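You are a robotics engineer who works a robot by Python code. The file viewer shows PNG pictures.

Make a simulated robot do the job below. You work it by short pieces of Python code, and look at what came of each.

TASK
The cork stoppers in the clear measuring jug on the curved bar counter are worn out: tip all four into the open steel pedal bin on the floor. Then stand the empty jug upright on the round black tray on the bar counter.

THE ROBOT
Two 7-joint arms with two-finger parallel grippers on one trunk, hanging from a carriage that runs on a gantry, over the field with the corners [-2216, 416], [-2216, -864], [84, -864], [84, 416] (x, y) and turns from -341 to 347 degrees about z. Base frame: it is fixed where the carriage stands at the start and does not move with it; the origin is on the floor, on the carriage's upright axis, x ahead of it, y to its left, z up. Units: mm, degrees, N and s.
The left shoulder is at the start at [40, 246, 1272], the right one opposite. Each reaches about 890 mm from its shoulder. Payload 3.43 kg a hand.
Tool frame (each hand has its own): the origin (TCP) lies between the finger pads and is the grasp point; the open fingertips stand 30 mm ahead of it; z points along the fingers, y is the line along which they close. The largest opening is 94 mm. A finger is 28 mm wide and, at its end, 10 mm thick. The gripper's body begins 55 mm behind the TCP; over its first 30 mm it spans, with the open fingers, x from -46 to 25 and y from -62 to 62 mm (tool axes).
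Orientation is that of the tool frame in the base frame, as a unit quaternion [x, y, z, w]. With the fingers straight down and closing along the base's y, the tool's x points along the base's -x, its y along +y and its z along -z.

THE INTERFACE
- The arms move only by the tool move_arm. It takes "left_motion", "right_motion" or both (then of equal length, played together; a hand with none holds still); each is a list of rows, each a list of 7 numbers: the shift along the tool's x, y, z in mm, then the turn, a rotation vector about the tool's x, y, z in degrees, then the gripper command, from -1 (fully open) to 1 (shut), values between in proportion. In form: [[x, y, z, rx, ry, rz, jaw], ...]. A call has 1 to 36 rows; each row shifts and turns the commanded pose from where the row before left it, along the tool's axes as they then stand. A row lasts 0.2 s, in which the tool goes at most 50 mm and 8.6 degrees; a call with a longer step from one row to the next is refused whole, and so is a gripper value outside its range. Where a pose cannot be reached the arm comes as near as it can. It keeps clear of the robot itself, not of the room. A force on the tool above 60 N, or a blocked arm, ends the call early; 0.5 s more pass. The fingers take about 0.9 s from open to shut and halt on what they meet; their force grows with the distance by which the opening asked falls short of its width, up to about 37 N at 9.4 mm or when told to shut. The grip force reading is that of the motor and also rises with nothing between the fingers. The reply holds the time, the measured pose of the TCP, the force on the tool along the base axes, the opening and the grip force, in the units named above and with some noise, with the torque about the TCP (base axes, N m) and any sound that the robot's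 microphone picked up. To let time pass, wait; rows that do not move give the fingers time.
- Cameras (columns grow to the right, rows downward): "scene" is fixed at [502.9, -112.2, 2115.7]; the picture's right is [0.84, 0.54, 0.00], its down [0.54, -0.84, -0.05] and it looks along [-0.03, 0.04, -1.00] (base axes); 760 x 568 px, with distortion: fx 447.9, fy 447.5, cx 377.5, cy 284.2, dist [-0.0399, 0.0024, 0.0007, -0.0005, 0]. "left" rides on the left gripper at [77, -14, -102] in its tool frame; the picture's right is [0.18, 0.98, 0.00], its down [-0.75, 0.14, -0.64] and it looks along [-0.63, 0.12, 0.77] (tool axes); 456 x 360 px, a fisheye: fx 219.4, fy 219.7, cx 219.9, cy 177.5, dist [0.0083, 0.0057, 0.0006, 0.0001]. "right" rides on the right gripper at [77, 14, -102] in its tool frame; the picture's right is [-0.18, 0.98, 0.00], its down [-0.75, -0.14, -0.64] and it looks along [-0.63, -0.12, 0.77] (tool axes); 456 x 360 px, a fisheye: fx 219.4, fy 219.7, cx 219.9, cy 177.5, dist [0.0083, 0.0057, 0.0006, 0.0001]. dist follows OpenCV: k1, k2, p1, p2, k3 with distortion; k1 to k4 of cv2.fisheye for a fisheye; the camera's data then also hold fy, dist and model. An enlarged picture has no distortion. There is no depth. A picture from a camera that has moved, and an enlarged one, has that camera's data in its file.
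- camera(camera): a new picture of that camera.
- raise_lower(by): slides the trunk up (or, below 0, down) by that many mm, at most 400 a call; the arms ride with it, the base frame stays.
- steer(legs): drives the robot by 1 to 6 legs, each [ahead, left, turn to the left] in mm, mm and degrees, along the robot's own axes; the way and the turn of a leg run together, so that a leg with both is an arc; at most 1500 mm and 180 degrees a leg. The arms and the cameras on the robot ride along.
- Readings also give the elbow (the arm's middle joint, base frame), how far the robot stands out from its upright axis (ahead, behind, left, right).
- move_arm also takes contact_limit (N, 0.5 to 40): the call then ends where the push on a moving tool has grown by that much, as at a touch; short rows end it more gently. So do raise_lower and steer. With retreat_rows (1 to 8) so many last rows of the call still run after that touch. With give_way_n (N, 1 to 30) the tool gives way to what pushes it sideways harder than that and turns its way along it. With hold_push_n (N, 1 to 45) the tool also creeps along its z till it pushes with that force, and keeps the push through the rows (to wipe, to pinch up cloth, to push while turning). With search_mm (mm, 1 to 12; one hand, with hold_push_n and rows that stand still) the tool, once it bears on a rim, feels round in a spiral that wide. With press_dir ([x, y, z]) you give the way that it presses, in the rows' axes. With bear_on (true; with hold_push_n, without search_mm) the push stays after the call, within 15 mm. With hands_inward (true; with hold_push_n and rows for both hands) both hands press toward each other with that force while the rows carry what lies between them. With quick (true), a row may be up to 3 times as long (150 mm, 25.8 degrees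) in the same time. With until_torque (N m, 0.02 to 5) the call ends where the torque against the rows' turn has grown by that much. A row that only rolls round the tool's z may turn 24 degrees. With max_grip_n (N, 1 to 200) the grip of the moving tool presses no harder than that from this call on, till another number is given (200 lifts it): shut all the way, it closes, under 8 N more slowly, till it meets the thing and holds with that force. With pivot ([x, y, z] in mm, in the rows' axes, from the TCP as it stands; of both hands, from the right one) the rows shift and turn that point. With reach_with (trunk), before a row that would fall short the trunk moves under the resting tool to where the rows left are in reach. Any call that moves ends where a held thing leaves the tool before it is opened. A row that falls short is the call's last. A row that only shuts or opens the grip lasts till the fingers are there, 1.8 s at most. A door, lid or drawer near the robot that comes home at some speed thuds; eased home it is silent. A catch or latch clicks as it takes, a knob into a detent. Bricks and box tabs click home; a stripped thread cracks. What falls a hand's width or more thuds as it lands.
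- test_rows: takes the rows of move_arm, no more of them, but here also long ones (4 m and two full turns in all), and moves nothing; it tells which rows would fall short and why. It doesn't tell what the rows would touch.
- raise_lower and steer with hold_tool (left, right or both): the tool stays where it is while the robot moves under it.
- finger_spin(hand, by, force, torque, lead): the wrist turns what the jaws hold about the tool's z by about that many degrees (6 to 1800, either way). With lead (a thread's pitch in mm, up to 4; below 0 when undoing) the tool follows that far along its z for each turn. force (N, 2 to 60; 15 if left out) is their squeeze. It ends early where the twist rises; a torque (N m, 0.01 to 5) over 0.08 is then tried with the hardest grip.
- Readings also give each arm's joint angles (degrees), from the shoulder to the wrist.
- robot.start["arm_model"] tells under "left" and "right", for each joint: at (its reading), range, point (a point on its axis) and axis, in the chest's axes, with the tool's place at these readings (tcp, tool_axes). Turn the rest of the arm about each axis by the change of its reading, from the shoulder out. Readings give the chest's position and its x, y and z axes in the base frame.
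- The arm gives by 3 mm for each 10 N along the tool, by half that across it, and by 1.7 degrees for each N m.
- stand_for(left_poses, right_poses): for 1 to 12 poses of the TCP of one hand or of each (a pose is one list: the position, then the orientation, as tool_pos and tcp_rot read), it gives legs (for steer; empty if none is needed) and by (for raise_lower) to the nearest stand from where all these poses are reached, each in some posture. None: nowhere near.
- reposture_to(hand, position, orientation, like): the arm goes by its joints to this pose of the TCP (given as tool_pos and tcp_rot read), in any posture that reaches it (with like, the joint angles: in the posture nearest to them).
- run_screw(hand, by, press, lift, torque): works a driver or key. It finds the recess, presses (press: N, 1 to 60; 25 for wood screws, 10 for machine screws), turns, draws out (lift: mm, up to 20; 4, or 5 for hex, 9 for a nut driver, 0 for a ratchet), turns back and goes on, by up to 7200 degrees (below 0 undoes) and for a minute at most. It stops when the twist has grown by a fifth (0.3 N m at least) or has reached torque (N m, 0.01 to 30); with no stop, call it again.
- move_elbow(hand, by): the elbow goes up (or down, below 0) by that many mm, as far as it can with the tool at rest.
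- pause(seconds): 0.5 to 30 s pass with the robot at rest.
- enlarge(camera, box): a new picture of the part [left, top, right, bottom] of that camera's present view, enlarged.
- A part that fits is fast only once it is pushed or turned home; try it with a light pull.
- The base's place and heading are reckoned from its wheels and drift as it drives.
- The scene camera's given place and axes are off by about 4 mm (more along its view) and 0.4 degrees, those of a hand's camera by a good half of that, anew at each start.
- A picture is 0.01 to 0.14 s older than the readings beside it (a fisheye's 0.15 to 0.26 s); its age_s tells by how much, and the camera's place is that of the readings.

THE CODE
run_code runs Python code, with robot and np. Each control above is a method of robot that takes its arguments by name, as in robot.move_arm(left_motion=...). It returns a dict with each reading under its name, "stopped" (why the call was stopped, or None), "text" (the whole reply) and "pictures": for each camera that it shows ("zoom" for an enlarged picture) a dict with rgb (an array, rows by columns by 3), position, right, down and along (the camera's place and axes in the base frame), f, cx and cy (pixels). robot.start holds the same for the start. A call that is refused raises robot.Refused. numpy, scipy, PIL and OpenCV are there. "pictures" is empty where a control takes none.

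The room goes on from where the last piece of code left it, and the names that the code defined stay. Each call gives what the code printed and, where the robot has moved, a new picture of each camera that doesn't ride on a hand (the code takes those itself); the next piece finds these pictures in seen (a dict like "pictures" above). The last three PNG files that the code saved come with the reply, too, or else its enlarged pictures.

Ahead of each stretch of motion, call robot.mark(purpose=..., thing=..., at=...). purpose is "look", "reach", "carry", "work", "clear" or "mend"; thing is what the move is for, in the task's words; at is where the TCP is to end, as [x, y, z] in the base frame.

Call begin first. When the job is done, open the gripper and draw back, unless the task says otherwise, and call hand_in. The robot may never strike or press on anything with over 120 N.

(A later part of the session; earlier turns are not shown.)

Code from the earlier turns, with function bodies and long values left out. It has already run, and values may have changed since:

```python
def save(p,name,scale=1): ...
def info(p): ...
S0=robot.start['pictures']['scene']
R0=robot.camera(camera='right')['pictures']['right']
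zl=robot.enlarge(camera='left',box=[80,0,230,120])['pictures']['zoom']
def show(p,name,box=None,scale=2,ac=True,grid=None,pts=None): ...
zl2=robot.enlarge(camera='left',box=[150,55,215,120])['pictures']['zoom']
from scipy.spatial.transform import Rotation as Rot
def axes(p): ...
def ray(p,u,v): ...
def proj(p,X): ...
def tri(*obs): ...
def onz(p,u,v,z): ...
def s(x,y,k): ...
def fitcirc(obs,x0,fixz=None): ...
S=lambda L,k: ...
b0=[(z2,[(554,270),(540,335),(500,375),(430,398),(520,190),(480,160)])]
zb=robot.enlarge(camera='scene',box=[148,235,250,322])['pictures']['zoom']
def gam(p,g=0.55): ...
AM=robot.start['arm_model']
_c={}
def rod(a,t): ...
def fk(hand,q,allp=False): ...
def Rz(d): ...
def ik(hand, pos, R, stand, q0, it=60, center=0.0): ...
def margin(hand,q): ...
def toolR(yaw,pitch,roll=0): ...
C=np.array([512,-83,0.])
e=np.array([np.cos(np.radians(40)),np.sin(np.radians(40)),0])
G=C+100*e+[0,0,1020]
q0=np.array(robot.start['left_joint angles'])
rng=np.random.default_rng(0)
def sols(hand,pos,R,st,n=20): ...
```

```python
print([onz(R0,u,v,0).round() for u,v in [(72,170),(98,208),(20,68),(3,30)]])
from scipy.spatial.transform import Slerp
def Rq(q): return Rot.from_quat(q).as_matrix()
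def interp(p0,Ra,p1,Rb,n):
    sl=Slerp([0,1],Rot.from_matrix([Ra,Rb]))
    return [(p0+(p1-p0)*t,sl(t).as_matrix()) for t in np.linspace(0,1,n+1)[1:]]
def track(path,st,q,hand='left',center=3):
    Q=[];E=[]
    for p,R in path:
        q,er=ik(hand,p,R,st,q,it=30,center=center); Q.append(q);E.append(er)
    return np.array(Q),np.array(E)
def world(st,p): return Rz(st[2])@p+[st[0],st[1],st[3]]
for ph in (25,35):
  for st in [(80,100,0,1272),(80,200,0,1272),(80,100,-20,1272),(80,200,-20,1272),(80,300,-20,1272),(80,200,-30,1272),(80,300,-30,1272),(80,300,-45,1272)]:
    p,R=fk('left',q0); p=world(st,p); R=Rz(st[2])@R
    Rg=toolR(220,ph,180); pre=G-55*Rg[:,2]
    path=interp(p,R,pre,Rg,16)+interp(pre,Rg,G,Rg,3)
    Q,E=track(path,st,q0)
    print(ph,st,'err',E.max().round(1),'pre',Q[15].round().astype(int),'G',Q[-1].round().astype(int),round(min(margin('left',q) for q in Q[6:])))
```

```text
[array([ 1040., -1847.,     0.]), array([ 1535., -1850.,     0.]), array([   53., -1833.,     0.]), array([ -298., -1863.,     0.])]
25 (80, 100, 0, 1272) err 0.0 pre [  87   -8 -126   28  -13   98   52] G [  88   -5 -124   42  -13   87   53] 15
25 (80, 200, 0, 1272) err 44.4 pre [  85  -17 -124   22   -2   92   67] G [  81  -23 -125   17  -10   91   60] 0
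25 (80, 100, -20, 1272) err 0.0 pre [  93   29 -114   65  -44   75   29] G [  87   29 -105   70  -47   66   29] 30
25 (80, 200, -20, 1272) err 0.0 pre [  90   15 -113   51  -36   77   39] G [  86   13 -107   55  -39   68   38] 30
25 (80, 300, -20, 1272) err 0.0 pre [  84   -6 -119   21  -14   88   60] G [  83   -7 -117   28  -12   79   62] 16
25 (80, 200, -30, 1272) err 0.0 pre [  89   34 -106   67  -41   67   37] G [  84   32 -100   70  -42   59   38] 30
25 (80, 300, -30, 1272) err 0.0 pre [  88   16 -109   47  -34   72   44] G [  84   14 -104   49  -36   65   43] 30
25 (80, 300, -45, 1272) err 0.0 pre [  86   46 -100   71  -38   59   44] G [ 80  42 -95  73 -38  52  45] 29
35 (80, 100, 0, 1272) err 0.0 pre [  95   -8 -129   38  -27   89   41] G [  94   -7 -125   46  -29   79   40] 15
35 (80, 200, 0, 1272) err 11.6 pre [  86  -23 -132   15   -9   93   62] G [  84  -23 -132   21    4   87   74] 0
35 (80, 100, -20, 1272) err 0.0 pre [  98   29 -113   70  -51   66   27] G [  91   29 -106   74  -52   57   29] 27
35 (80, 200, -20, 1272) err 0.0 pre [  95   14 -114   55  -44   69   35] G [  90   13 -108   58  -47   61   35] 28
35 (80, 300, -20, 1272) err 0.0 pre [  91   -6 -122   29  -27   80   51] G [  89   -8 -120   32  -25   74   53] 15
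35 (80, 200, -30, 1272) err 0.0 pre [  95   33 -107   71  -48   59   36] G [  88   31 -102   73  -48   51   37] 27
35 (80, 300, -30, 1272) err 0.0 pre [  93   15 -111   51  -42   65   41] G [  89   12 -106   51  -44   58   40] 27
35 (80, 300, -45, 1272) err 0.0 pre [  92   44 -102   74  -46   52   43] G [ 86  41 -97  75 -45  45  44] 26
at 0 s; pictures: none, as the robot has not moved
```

```python
import time
PH=25
BIN=np.array([-222,-407,0.])
TJ=np.array([-100,0,98.]); LIP=np.array([68,0,146.])
def jugR(yaw,th): return Rz(yaw)@rod([0,1,0],np.radians(th))
RT=toolR(0,PH,180)   # tool in jug frame
def tool_from_lip(lip,yaw,th):
    J=jugR(yaw,th); return np.array(lip)+J@(TJ-LIP),J@RT
def d_counter(P):
    P=np.atleast_2d(P); r=np.where(P[:,0]<200,np.hypot(P[:,0]-200,P[:,1]-640)-835,-195-P[:,1]); dz=P[:,2]-922
    return np.where((r>0)&(dz>0),np.hypot(r,dz),np.maximum(r,dz))
def d_lid(P):
    P=np.atleast_2d(P); n=np.array([0.996,0.085,0]); c=np.array([-88,-394,475.]); v=P-c; a=v@n; rr=np.linalg.norm(v-np.outer(a,n),axis=1)
    return np.hypot(np.maximum(abs(a)-10,0),np.maximum(rr-128,0))
def armpts(q,st,hand='left'):
    x,R,P,_=fk(hand,q,True); L=[P[1],P[3],P[4],P[5],x-55*R[:,2]]
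    pts=np.vstack([np.linspace(L[i],L[i+1],5) for i in range(4)])
    return pts@Rz(st[2]).T+[st[0],st[1],st[3]]
stG=(80,180,-20,1272)
qG,_=ik('left',G+[0,0,70],toolR(220,PH,180),stG,[90,18,-108,58,-40,70,36],center=3); print(qG.round())
def pourpath(psi):
    d=Rz(psi)[:,0]; L=BIN+[-12,0,0]-25*d
    return [tool_from_lip(L+[0,0,z],psi,th) for th,z in [(55,470),(70,445),(85,420),(100,405),(115,400),(125,400)]]
res=[];t0=time.time()
for z in (1272,1150):
 for hd in (-20,-50,-80):
  for psi in (-70,-100,-130):
   for sx,sy in [(-250,-300),(-400,-300),(-550,-300),(-400,-450),(-250,-450),(-550,-450),(-400,-150)]:
    o=Rz(hd)@[40,246,0]; st=(sx-o[0],sy-o[1],hd,z)
    p,R=fk('left',qG); p=world(st,p); R=Rz(hd)@R
    pp=pourpath(psi)
    # quick reach test
    if max(np.linalg.norm(a-190*b[:,2]-[sx,sy,z]) for a,b in pp)>690: continue
    path=interp(p,R,*pp[0],8)+pp[1:]
    Q,E=track(path,st,qG)
    if E.max()>2: continue
    res.append((round(min(margin('left',q) for q in Q)),z,hd,psi,sx,sy,round(min(d_counter(armpts(q,st)).min() for q in Q[7:])),round(min(d_lid(armpts(q,st)).min() for q in Q[7:])),Q[7].round().astype(int).tolist(),Q[-1].round().astype(int).tolist()))
print(time.time()-t0)
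for r in sorted(res,reverse=True)[:30]: print(r)
```

```text
[  92.   20. -103.   64.  -44.   67.   40.]
11.47675085067749
(19, 1272, -20, -130, -400, -300, 69, 73, [42, 51, -108, 76, -29, -6, 1], [18, -4, -94, 34, -49, -95, 25])
(18, 1272, -20, -130, -400, -450, 113, 73, [36, 60, -107, 67, -23, 7, -10], [16, 24, -103, 65, -14, -97, 1])
(18, 1272, -50, -130, -400, -450, 115, 73, [17, 69, -108, 69, 3, 11, 17], [7, 21, -67, 51, -66, -93, 47])
(13, 1272, -50, -130, -250, -300, 55, 73, [19, 62, -106, 93, -2, -20, 19], [12, -9, -68, 24, -50, -98, 37])
(11, 1272, -20, -70, -250, -300, 38, 116, [-1, 55, -105, 96, 24, -33, 33], [12, -12, -43, 18, -42, -97, 39])
(11, 1272, -20, -100, -250, -300, 30, 127, [14, 60, -106, 96, 4, -26, 16], [7, -11, -70, 26, -37, -101, 29])
(11, 1272, -20, -130, -250, -300, 35, 73, [29, 56, -108, 93, -16, -22, -1], [5, -4, -101, 41, -21, -104, 10])
(10, 1272, -20, -100, -250, -450, 76, 127, [9, 68, -109, 85, 12, -7, 14], [-4, 15, -67, 57, -40, -105, 31])
(10, 1272, -20, -130, -250, -450, 81, 73, [23, 67, -109, 85, -7, -6, -11], [6, 15, -121, 60, 28, -105, -20])
(10, 1272, -50, -130, -250, -450, 93, 73, [6, 68, -109, 85, 15, -8, 13], [-5, 16, -71, 60, -30, -105, 24])
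(8, 1272, -80, -130, -250, -450, 92, 73, [-10, 60, -108, 83, 34, -15, 36], [-5, 6, -34, 44, -69, -103, 59])
(8, 1150, -20, -130, -550, -450, 115, 73, [60, 62, -110, 62, -45, 17, -14], [16, 36, -66, 83, -65, -107, 16])
(7, 1272, -20, -100, -400, -450, 102, 127, [24, 68, -106, 76, -7, 3, 17], [18, 8, -72, 32, -71, -88, 50])
(7, 1272, -50, -100, -250, -450, 79, 127, [-8, 62, -108, 83, 32, -14, 37], [-4, 7, -33, 44, -69, -103, 57])
(5, 1272, -50, -130, -400, -300, 86, 73, [29, 65, -104, 78, -13, -1, 19], [24, -3, -78, 16, -61, -80, 39])
(5, 1272, -80, -100, -400, -450, 89, 127, [-15, 60, -108, 72, 41, -11, 70], [24, 15, -104, 15, -79, -4, 82])
(5, 1150, -80, -70, -550, -450, 143, 116, [-6, 81, -120, 94, 47, -14, 94], [40, 39, -134, 28, -79, 46, 84])
(4, 1272, -50, -100, -400, -450, 98, 127, [5, 69, -109, 75, 20, 1, 45], [25, 6, -94, 13, -79, -39, 70])
(4, 1272, -80, -70, -250, -450, 116, 116, [-26, 39, -98, 81, 52, -35, 73], [20, 20, -87, 31, -80, 4, 106])
(4, 1272, -80, -130, -400, -300, 103, 73, [12, 70, -106, 78, 11, 0, 45], [26, 6, -57, 9, -62, -73, 41])
(4, 1150, -80, -100, -250, -300, 46, 127, [-2, 70, -108, 121, 40, -41, 46], [57, 10, -133, 65, -80, 28, 125])
(4, 1150, -80, -100, -400, -450, 84, 127, [-10, 77, -119, 98, 50, -14, 60], [46, 42, -122, 81, -80, 1, 118])
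(3, 1150, -50, -70, -400, -450, 121, 116, [3, 84, -117, 108, 35, -18, 59], [55, 31, -130, 70, -81, 14, 113])
(3, 1150, -80, -70, -400, -300, 96, 116, [0, 77, -107, 119, 35, -40, 81], [54, 28, -134, 45, -81, 46, 107])
(3, 1150, -80, -100, -550, -450, 99, 127, [-1, 81, -127, 78, 46, 3, 78], [43, 49, -117, 60, -81, -1, 90])
(2, 1272, -80, -70, -400, -450, 130, 116, [-19, 55, -103, 80, 44, -25, 88], [29, 19, -145, 21, -55, 58, 115])
(2, 1150, -20, -70, -250, -450, 80, 116, [1, 81, -117, 110, 35, -18, 28], [50, 6, -140, 85, -82, 3, 134])
(2, 1150, -50, -70, -250, -300, 3, 116, [-8, 61, -106, 120, 50, -47, 36], [56, 4, -132, 65, -80, 29, 131])
(2, 1150, -50, -100, -250, -450, 66, 127, [-3, 79, -117, 109, 39, -18, 27], [48, 5, -140, 86, -82, 2, 137])
(2, 1150, -80, -70, -250, -300, 31, 116, [-13, 52, -101, 119, 64, -55, 50], [52, 28, -116, 65, -78, 30, 132])
at 0 s; pictures: none, as the robot has not moved
```

```python
last=robot.start
def pose(r=None,h='left'):
    r=r or last; return np.array(r[h+'_tool_pos'],float),Rq(r[h+'_tcp_rot'])
def stand(r=None):
    r=r or last; b=r['robot x, y, heading']; return (b[0],b[1],b[2],r['chest position'][2])
def leg(st,tgt):
    dth=tgt[2]-st[2]; v=Rz(st[2]+dth/2).T@np.array([tgt[0]-st[0],tgt[1]-st[1],0])
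    k=1/np.sinc(np.radians(dth)/2/np.pi); return [float(v[0]*k),float(v[1]*k),float(dth)]
def rows_of(path,jaw,start=None):
    p,R=start or pose(); out=[]
    J=np.broadcast_to(jaw,(len(path),))
    for (p1,R1),j in zip(path,J):
        out.append([*map(float,R.T@(p1-p)),*map(float,Rot.from_matrix(R.T@R1).as_rotvec(degrees=True)),float(j)]); p,R=p1,R1
    return out
def resample(fn,vmax=42,wmax=7.5,ease=True):
    T=np.linspace(0,1,201); P=[fn(t) for t in T]
    c=np.r_[0,np.cumsum([max(np.linalg.norm(b[0]-a[0])/vmax,np.degrees(Rot.from_matrix(a[1].T@b[1]).magnitude())/wmax) for a,b in zip(P,P[1:])])]
    n=int(np.ceil(c[-1]+(2 if ease else 0))); n=max(n,2)
    w=np.ones(n)
    if ease and n>=5: w[[0,-1]]=0.33; w[[1,-2]]=0.67
    s_=np.cumsum(w)/w.sum()*c[-1]
    return [fn(float(np.interp(x,c,T))) for x in s_]
def bez(pts,t):
    pts=[np.array(p,float) for p in pts]
    while len(pts)>1: pts=[a+(b-a)*t for a,b in zip(pts,pts[1:])]
    return pts[0]
def slerp(Ra,Rb,t): return Ra@Rot.from_rotvec(Rot.from_matrix(Ra.T@Rb).as_rotvec()*np.clip(t,0,1)).as_matrix()
def brief(r):
    for k in ['stopped','clock','left_tool_pos','left_tcp_rot','left_force','left_torque','left_grip_width','left_gripper_force','left_joint angles','left_elbow','robot x, y, heading','chest position']: print(k,r.get(k))
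Rg=toolR(220,PH,180); pre=G-75*Rg[:,2]
robot.mark(purpose='reach',thing='clear measuring jug',at=[float(x) for x in G])
last=robot.steer(legs=[leg(stand(),(76,130,-20))]); print(last['text'])
p0,R0_=pose()
path=resample(lambda t:(bez([p0,p0+[50,70,-10],pre-50*Rg[:,2]+[0,0,15],pre],t),slerp(R0_,Rg,t*1.05)))
rows=rows_of(path,np.linspace(-1,-0.3,len(path)))
print(len(rows)); print(robot.test_rows(left_motion=rows)['text'])
Q,E=track(path,stand(),last['left_joint angles']); print(Q[::3].round(),E.max())
for p,R in path[::2]: print(p.round(),(p+30*R[:,2]).round(),(p+R@[77,-14,-102]).round())
```

```text
clock: 1.8
left_tool_pos: [611.0, -60.9, 1198.9]
left_tcp_rot: [0.176, 0.984, 0.0, 0.0]
left_force: [0.4, 0.0, -1.1]
left_torque: [0.01, 0.03, -0.03]
left_grip_width: 93.7
left_gripper_force: 0.0
left_joint angles: [123.6, -5.3, -119.1, 57.1, -83.6, 45.0, 146.1]
left_elbow: [449.5, 189.0, 1445.8]
right_tool_pos: [284.5, -357.0, 1212.3]
right_tcp_rot: [0.177, 0.984, 0.0, 0.0]
right_force: [0.0, 0.0, 0.0]
right_torque: [-0.04, 0.01, 0.03]
right_grip_width: 94.0
right_gripper_force: 0.1
right_joint angles: [-5.5, 129.3, 21.1, 121.8, -77.1, 39.4, 136.0]
right_elbow: [-16.3, -375.5, 1488.9]
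trunk travel left (down, up): [-425.0, 356.0]
robot x, y, heading: [75.3, 128.6, -20.1]
stands out: [621.0, 94.0, 309.0, 586.0]
chest position: [75.0, 126.2, 1272.0]
chest axes: [[0.9381, -0.3465, 0.0001], [0.3465, 0.9381, 0.0002], [-0.0002, -0.0002, 1.0]]
20
every row is in reach
[[ 126.   -4. -122.   61.  -77.   47.  149.]
 [ 123.   13. -113.   76.  -68.   36.  139.]
 [ 116.   27. -108.   84.  -60.   31.  120.]
 [ 108.   36. -104.   84.  -53.   35.   98.]
 [ 100.   38. -103.   79.  -49.   46.   74.]
 [  96.   33. -107.   68.  -47.   63.   49.]
 [  95.   25. -117.   57.  -43.   80.   30.]] 0.0018699004110628702
[ 614.  -57. 1198.] [ 614.  -58. 1168.] [ 537.  -39. 1300.]
[ 626.  -39. 1193.] [ 626.  -44. 1163.] [ 552.    5. 1289.]
[ 638.  -20. 1182.] [ 638.  -29. 1153.] [ 574.   52. 1267.]
[ 648.   -3. 1166.] [ 646.  -16. 1139.] [ 599.   92. 1238.]
[ 655.   11. 1148.] [ 650.   -5. 1123.] [ 625.  124. 1203.]
[ 659.   22. 1129.] [ 652.    4. 1106.] [ 652.  145. 1165.]
[ 660.   30. 1108.] [ 649.   10. 1088.] [ 678.  156. 1127.]
[ 658.   34. 1089.] [ 644.   14. 1072.] [ 702.  155. 1089.]
[ 653.   33. 1071.] [ 635.   14. 1056.] [ 720.  141. 1056.]
[ 646.   29. 1058.] [ 625.   11. 1045.] [ 731.  122. 1032.]
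at 2 s; pictures: scene
```

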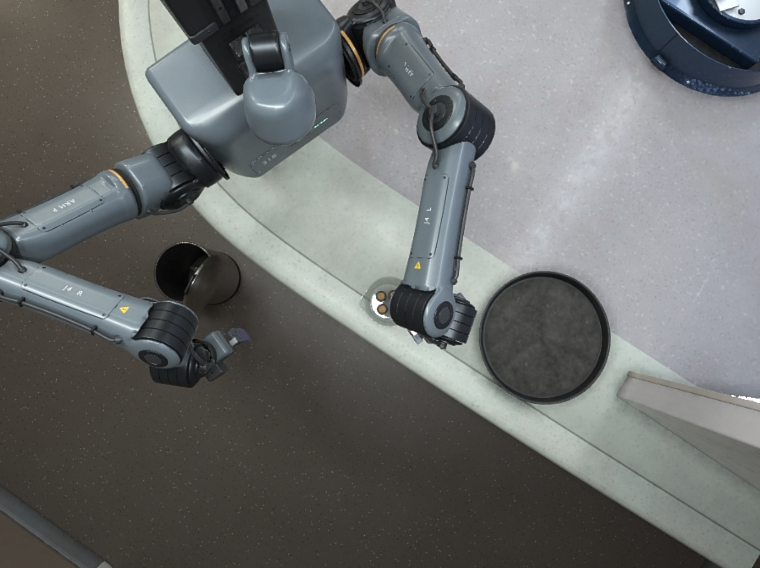

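```python
L1=robot.camera(camera='left')['pictures']['left']; R1=robot.camera(camera='right')['pictures']['right']
save({'rgb':np.hstack([L1['rgb'],R1['rgb']])},'lr.png',2)
def boxaround(p,X,h):
    u,v=proj(p,X)[0]; H,W=p['rgb'].shape[:2]
    return [int(max(0,u-h)),int(max(0,v-h)),int(min(W,u+h)),int(min(H,v+h))]
def circ(c,r,z,n=36): 
    a=np.linspace(0,2*np.pi,n,endpoint=False); return np.c_[c[0]+r*np.cos(a),c[1]+r*np.sin(a),np.full(n,z)]
model=np.vstack([circ(C,59,1069),circ(C,49,923),[[583,-24,962],[554,-47,1057],[584.6,-21.6,1051.5]],[[487.2,-79.9,959.6],[513.7,-58.8,959.6],[508,-106.2,959.5],[534.3,-85.2,959.5]]])
zr3=robot.enlarge(camera='right',box=boxaround(R1,[535,-70,1000],50))['pictures']['zoom']
show(zr3,'a.png',scale=2.5,grid=50,pts=proj(zr3,model))
zl3=robot.enlarge(camera='left',box=boxaround(L1,[560,-45,1020],50))['pictures']['zoom']
show(zl3,'b.png',scale=2,grid=50,pts=proj(zl3,model))
```

```text
at 2 s; pictures: lr.png, a.png, b.png
```

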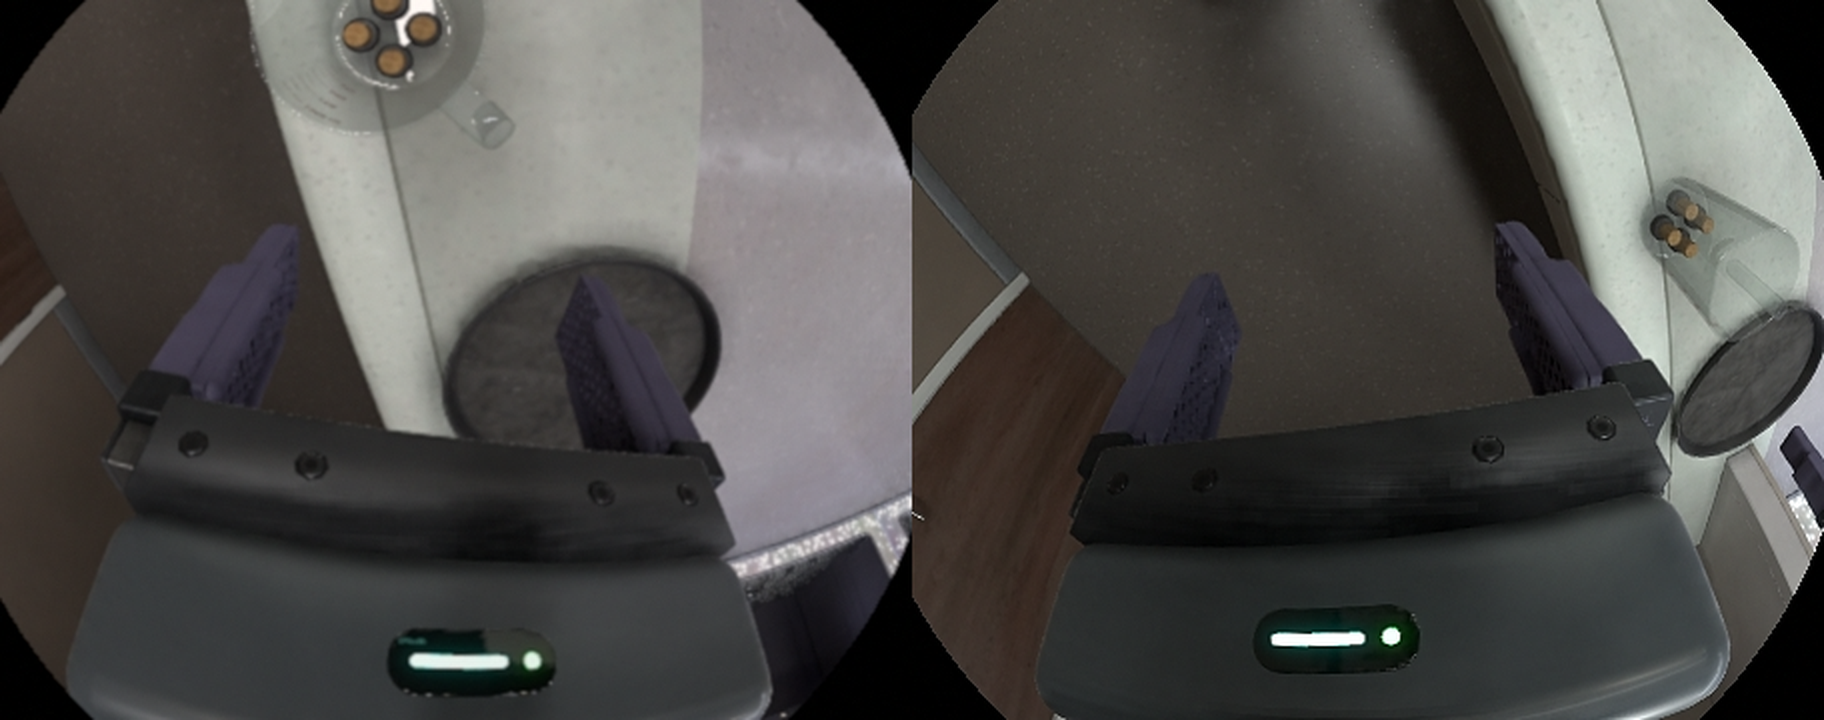

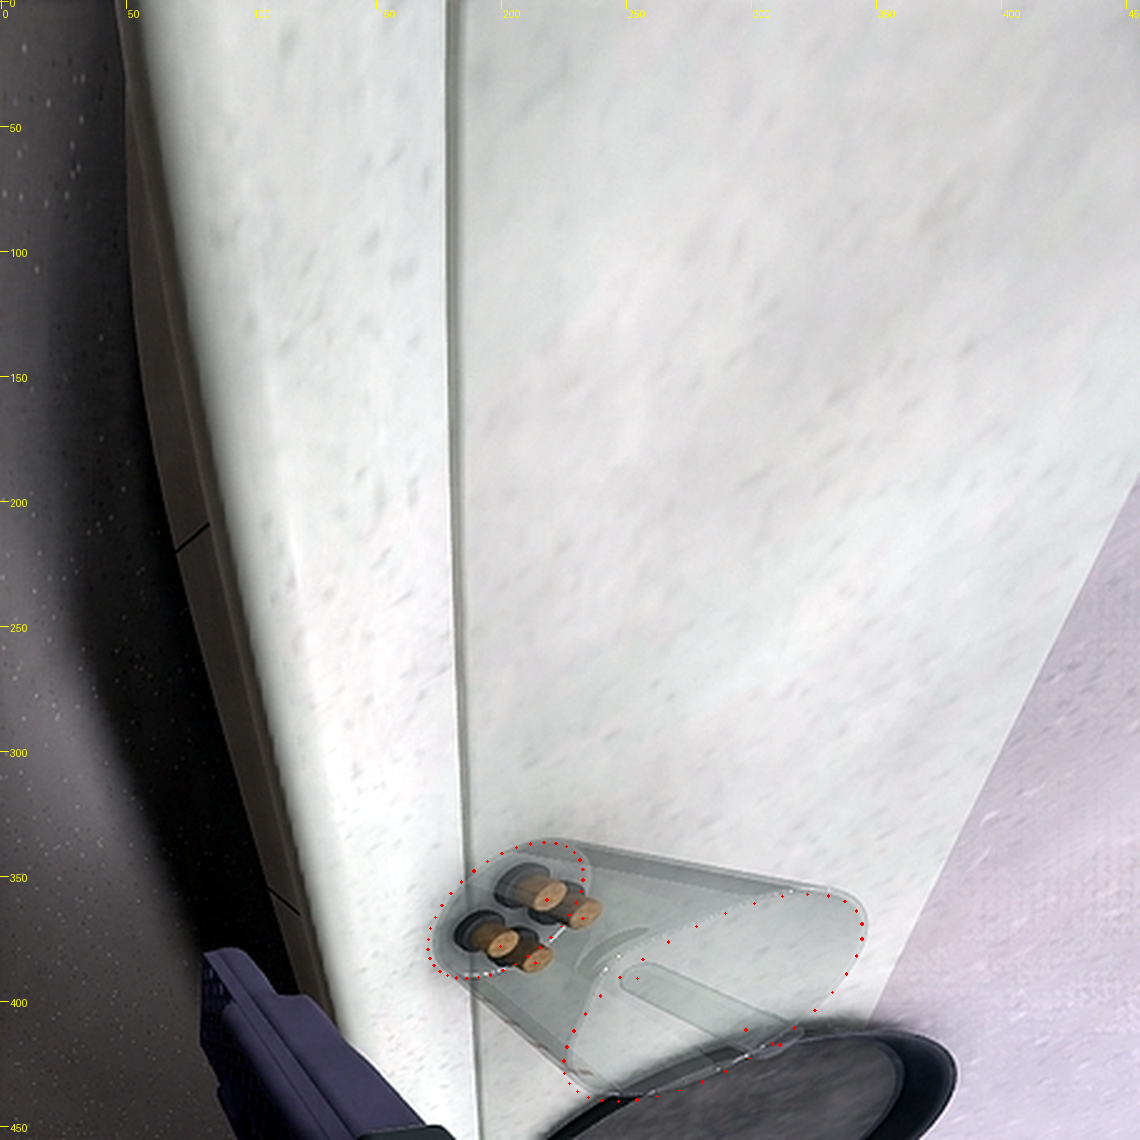

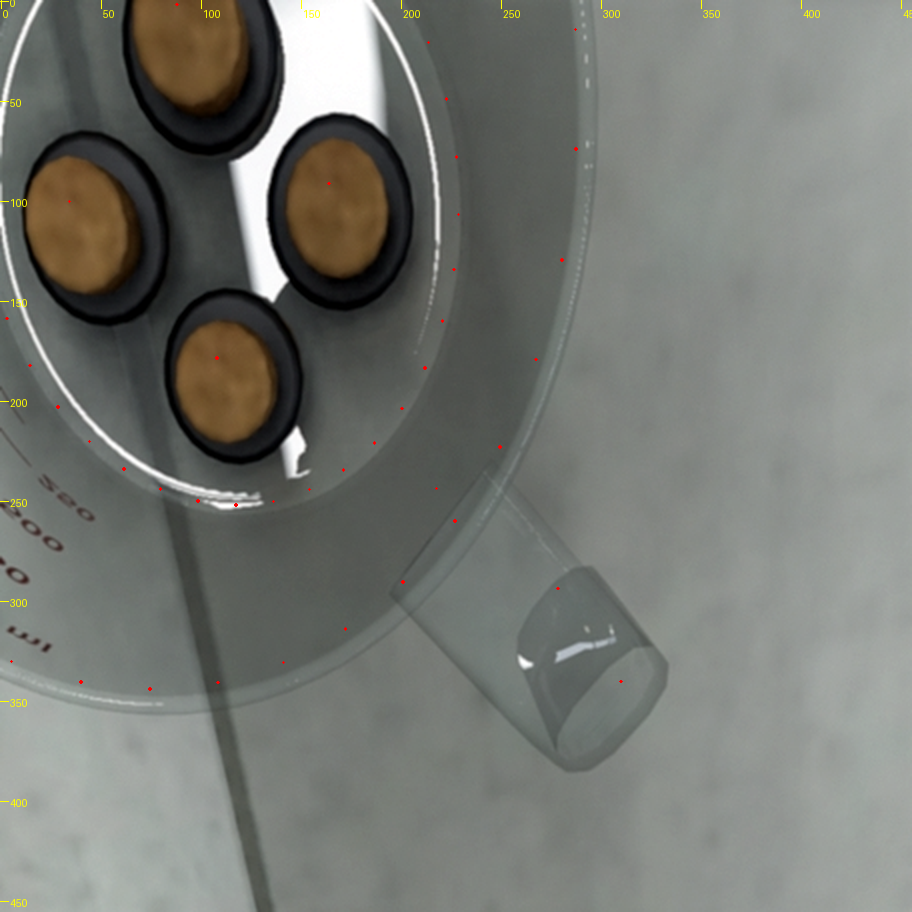

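```python
last=robot.move_arm(left_motion=rows); brief(last)
L2=robot.camera(camera='left')['pictures']['left']; save(L2,'l.png',2)
z4=robot.enlarge(camera='left',box=boxaround(L2,[560,-45,1000],85))['pictures']['zoom']
show(z4,'a.png',scale=2.5,grid=50,pts=proj(z4,model))
R2=robot.camera(camera='right')['pictures']['right']
zs=robot.enlarge(camera='scene',box=[350,250,500,360])['pictures']['zoom']; save(zs,'b.png')
```

```text
stopped None
clock 6.3
left_tool_pos [640.2, 26.1, 1051.4]
left_tcp_rot [0.792, 0.29, -0.504, 0.184]
left_force [0.8, -0.9, -0.1]
left_torque [-0.02, 0.01, 0.03]
left_grip_width 61.3
left_gripper_force 0.0
left_joint angles [96.3, 27.7, -124.3, 63.9, -13.4, 79.2, 53.6]
left_elbow [537.8, 364.1, 1291.0]
robot x, y, heading [75.6, 129.0, -20.1]
chest position [74.8, 127.7, 1273.1]
at 6 s; pictures: scene, l.png, a.png, b.png
```

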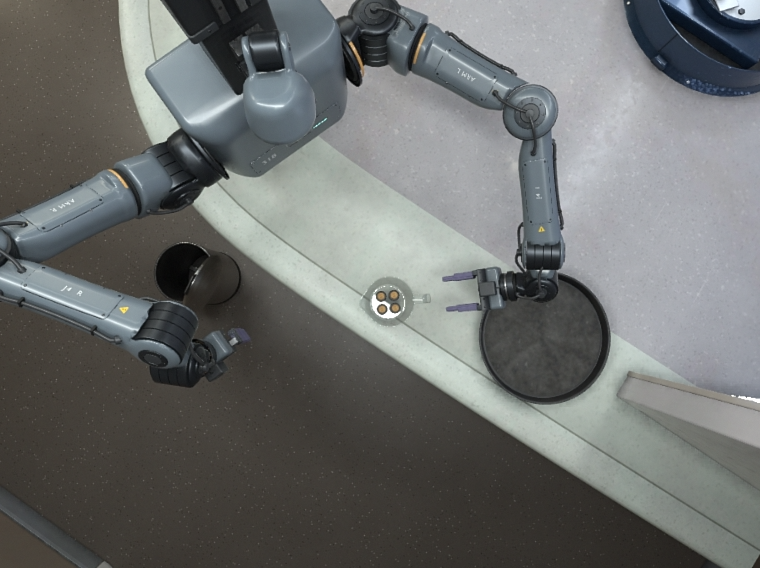

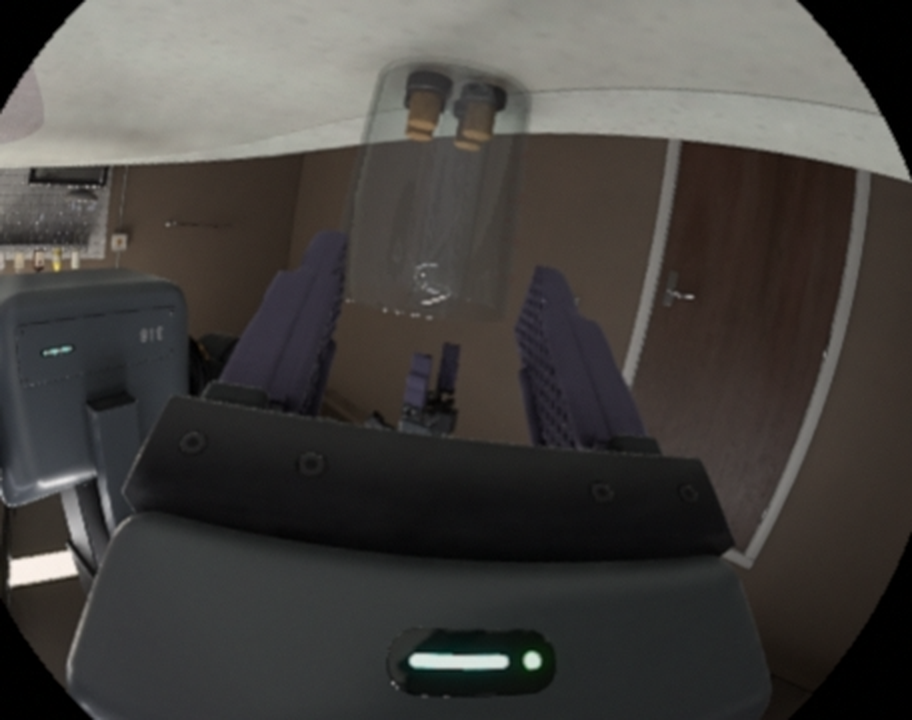

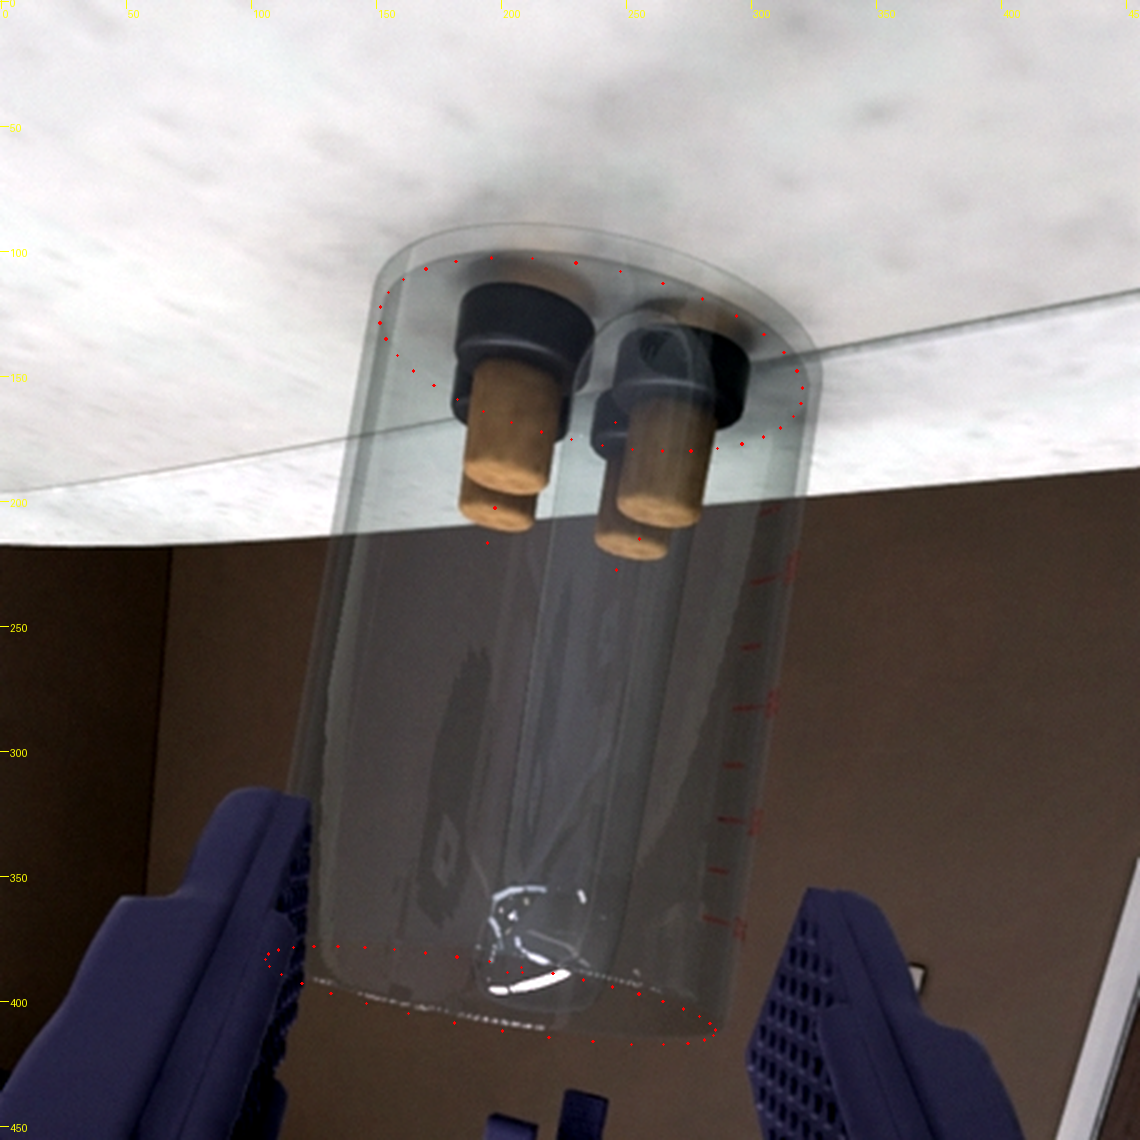

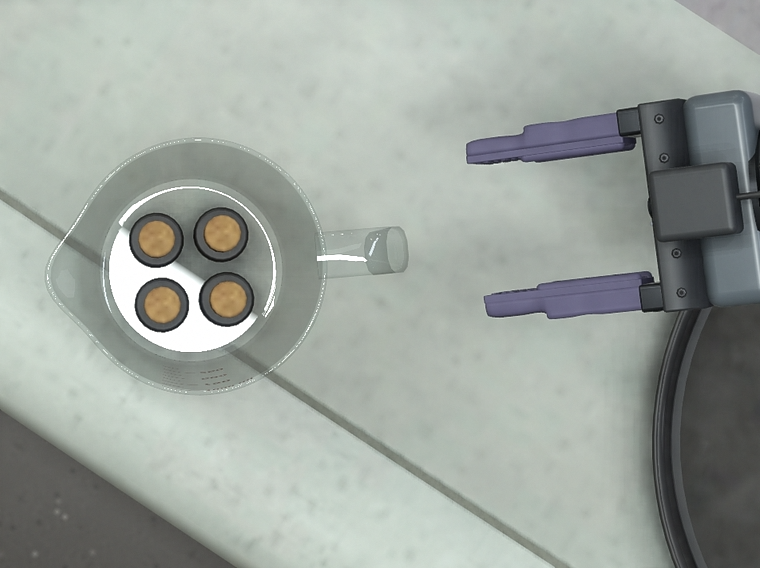

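```python
p,R=pose(); tip=p+30*R[:,2]
a=onz(zs,467,154,tip[2]+10); b=onz(zs,484,305,tip[2]+10)
off=((a+b)/2-(tip-10*R[:,0])); off[2]=0; print('tips',a.round(1),b.round(1),'off',off.round(1),'yaw',np.degrees(np.arctan2(*(a-b)[[1,0]]))-90)
hb=onz(zs,396,249.5,1052)-off; hr=onz(zs,322,254,1055)-off; sp=onz(zs,46,273,1067)-off; ho=onz(zs,407,249,1050)-off
print('bar',hb.round(1),'outer',ho.round(1),'root',hr.round(1),'spout',sp.round(1),np.degrees(np.arctan2(*(hb-sp)[[1,0]])))
print('width',np.linalg.norm(onz(zs,385,226,1055)-onz(zs,388,274,1055)))
print(fitcirc([(zs,[(197,138),(197,395),(326,266),(105,177),(288,175),(288,357),(110,360)])],[512,-83,60,1067],1067)[0][:2]-off[:2])
# cork tops / counter height with left views
cB=tri((z4,*s(506,476,2.5)),(zl3,*s(337,207,2)),(zl,*s(846,571,2.5))); cD=tri((z4,*s(659,511,2.5)),(zl3,*s(225,381,2)),(zl,*s(741,644,2.5))); print(cB,cD)
print('hbot',tri((z4,*s(650,340,2.5)),(zl3,*s(560,600,2)),(zl2,*s(650,430,2))))
print('hcorner',tri((z4,*s(545,960,2.5)),(zl3,*s(610,705,2)),(zl2,*s(590,690,2))))
print(fitcirc([(z4,S([(375,290),(420,240),(510,222),(650,245),(780,305),(822,370)],2.5))],[512,-83,50,917],917))
for z in (912,915,918,921): print(z,fitcirc([(z4,S([(375,290),(420,240),(510,222),(650,245),(780,305),(822,370)],2.5))],[512,-83,50,z],z)[0])
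print(last['right_joint angles'])
```

```text
tips [ 596.7   29.2 1048.7] [ 641.4  -26.8 1048.7] off [ 2.9 -4.6  0. ] yaw 38.60095023717261
bar [ 589.4  -22.7 1052. ] outer [ 593.8  -19.5 1050. ] root [ 561.   -43.4 1055. ] spout [ 457.3 -120.6 1067. ] 36.540997009196346
width 22.54749162385993
[514.73177694 -79.89811498]
(array([516.2, -59.3, 953.5]), [0.6, 1.2, 1.6]) (array([537.4, -86.4, 953.5]), [0.1, 1.3, 1.3])
hbot (array([587.6, -24.3, 951.2]), [0.4, 1.5, 1.8])
hcorner (array([ 588.1,  -23.4, 1048.5]), [0.1, 0.2, 0.2])
(array([509.7, -86.3,  52.1, 917. ]), array([-0.1, -0.2,  0.7, -0.5,  0.1,  0.1]))
912 [499.8 -95.5  54.5 912. ]
915 [505.7 -90.   53.1 915. ]
918 [511.7 -84.4  51.7 918. ]
921 [517.6 -78.9  50.2 921. ]
[-5.6, 129.2, 21.1, 122.0, -77.0, 39.2, 136.1]
at 6 s; pictures: none, as the robot has not moved
```

```python
YAW=218.0
e=Rz(YAW-180)[:,0]; C=np.array([514.5,-82,919.])
G=np.array([588,-23.6,1015.])+5*e; Rg=toolR(YAW,PH,180)
robot.mark(purpose='reach',thing='handle of the clear measuring jug',at=[float(x) for x in G])
p0,Ra=pose()
path=resample(lambda t:(bez([p0,G-40*Rg[:,2],G],t),slerp(Ra,Rg,t*2)),vmax=18)
rows=rows_of(path,-0.3); print(len(rows))
last=robot.move_arm(left_motion=rows); brief(last)
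L3=robot.camera(camera='left')['pictures']['left']; save(L3,'l.png',2)
zs=robot.enlarge(camera='scene',box=[350,260,470,350])['pictures']['zoom']; save(zs,'b.png')
```

```text
7
stopped None
clock 8.0
left_tool_pos [591.1, -21.6, 1017.7]
left_tcp_rot [0.798, 0.274, -0.508, 0.173]
left_force [0.3, -0.9, -0.5]
left_torque [0.0, -0.01, -0.01]
left_grip_width 61.3
left_gripper_force 0.1
left_joint angles [92.6, 23.7, -122.2, 67.6, -13.5, 72.0, 53.2]
left_elbow [539.0, 337.9, 1271.1]
robot x, y, heading [75.6, 129.0, -20.1]
chest position [74.7, 127.6, 1273.1]
at 8 s; pictures: scene, l.png, b.png
```

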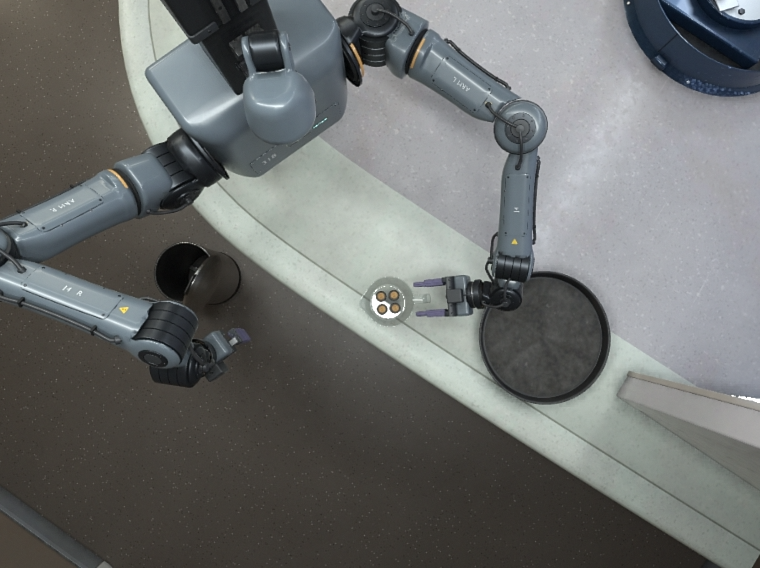

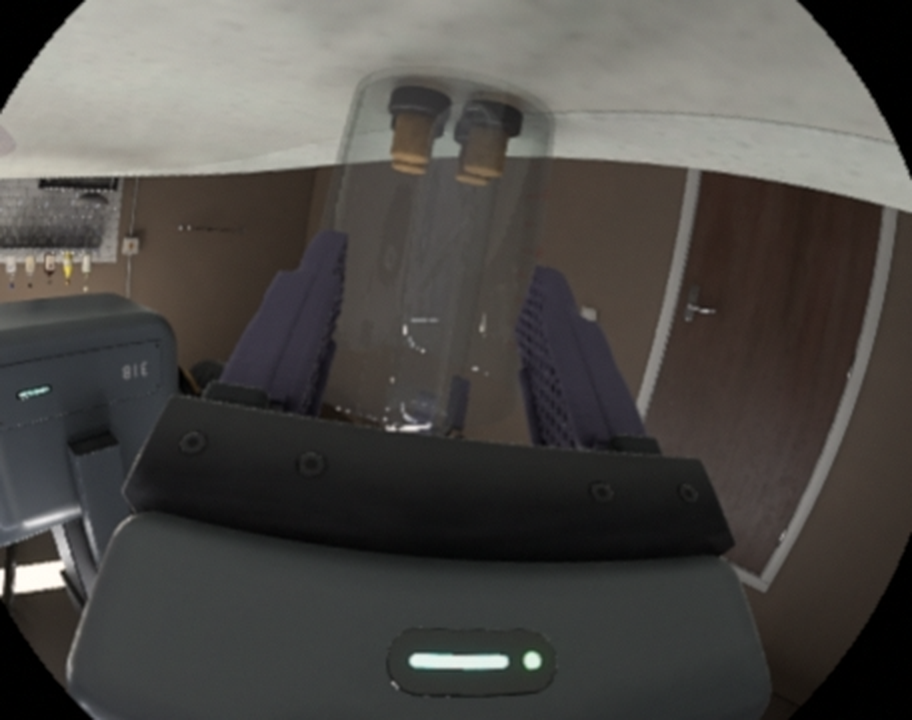

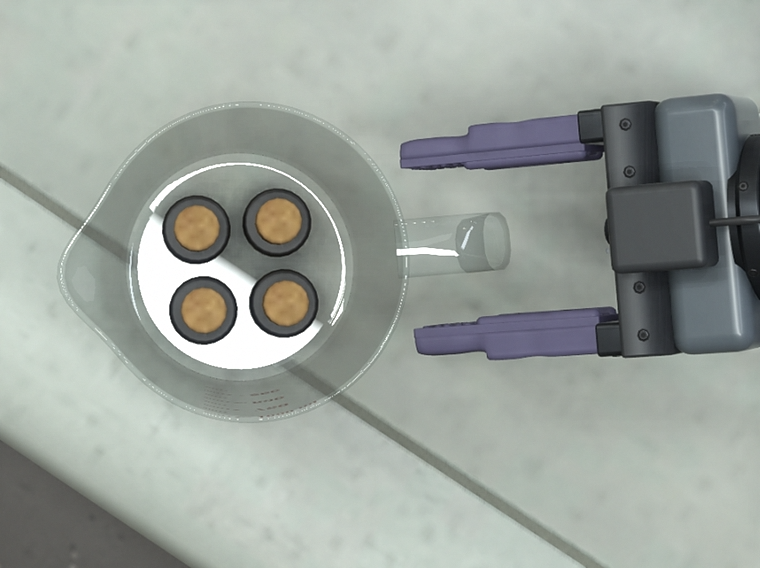

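```python
last=robot.move_arm(left_motion=[[0,0,0,0,0,0,1.0]]); brief(last)
pg,Rgr=pose()
L4=robot.camera(camera='left')['pictures']['left']
if 15<last['left_grip_width']<28:
    robot.mark(purpose='carry',thing='clear measuring jug',at=[float(x) for x in pg+[0,0,70]])
    path=[(pg+[0,0,z],Rgr) for z in (5,17,35,53,65,70)]
    last=robot.move_arm(left_motion=rows_of(path,1.0)); brief(last)
L5=robot.camera(camera='left')['pictures']['left']
save({'rgb':np.hstack([L4['rgb'],L5['rgb']])},'lr.png',2)
zs=robot.enlarge(camera='scene',box=[350,260,470,350])['pictures']['zoom']; save(zs,'b.png')
```

```text
stopped None
clock 9.2
left_tool_pos [591.5, -21.3, 1017.8]
left_tcp_rot [0.798, 0.275, -0.508, 0.174]
left_force [0.0, -0.1, 1.0]
left_torque [0.01, 0.0, -0.03]
left_grip_width 25.7
left_gripper_force 36.9
left_joint angles [92.6, 23.7, -122.2, 67.6, -13.5, 72.0, 53.2]
left_elbow [539.0, 337.9, 1271.1]
robot x, y, heading [75.6, 129.0, -20.1]
chest position [74.8, 127.7, 1273.1]
stopped None
clock 10.9
left_tool_pos [591.4, -21.6, 1085.5]
left_tcp_rot [0.797, 0.273, -0.509, 0.176]
left_force [0.7, -0.7, -1.7]
left_torque [0.09, -0.11, -0.04]
left_grip_width 25.7
left_gripper_force 37.2
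left_joint angles [98.6, 26.8, -118.7, 72.5, -17.1, 72.7, 56.1]
left_elbow [534.8, 353.6, 1305.4]
robot x, y, heading [75.6, 128.9, -20.1]
chest position [74.8, 127.6, 1273.1]
at 11 s; pictures: scene, lr.png, b.png
```

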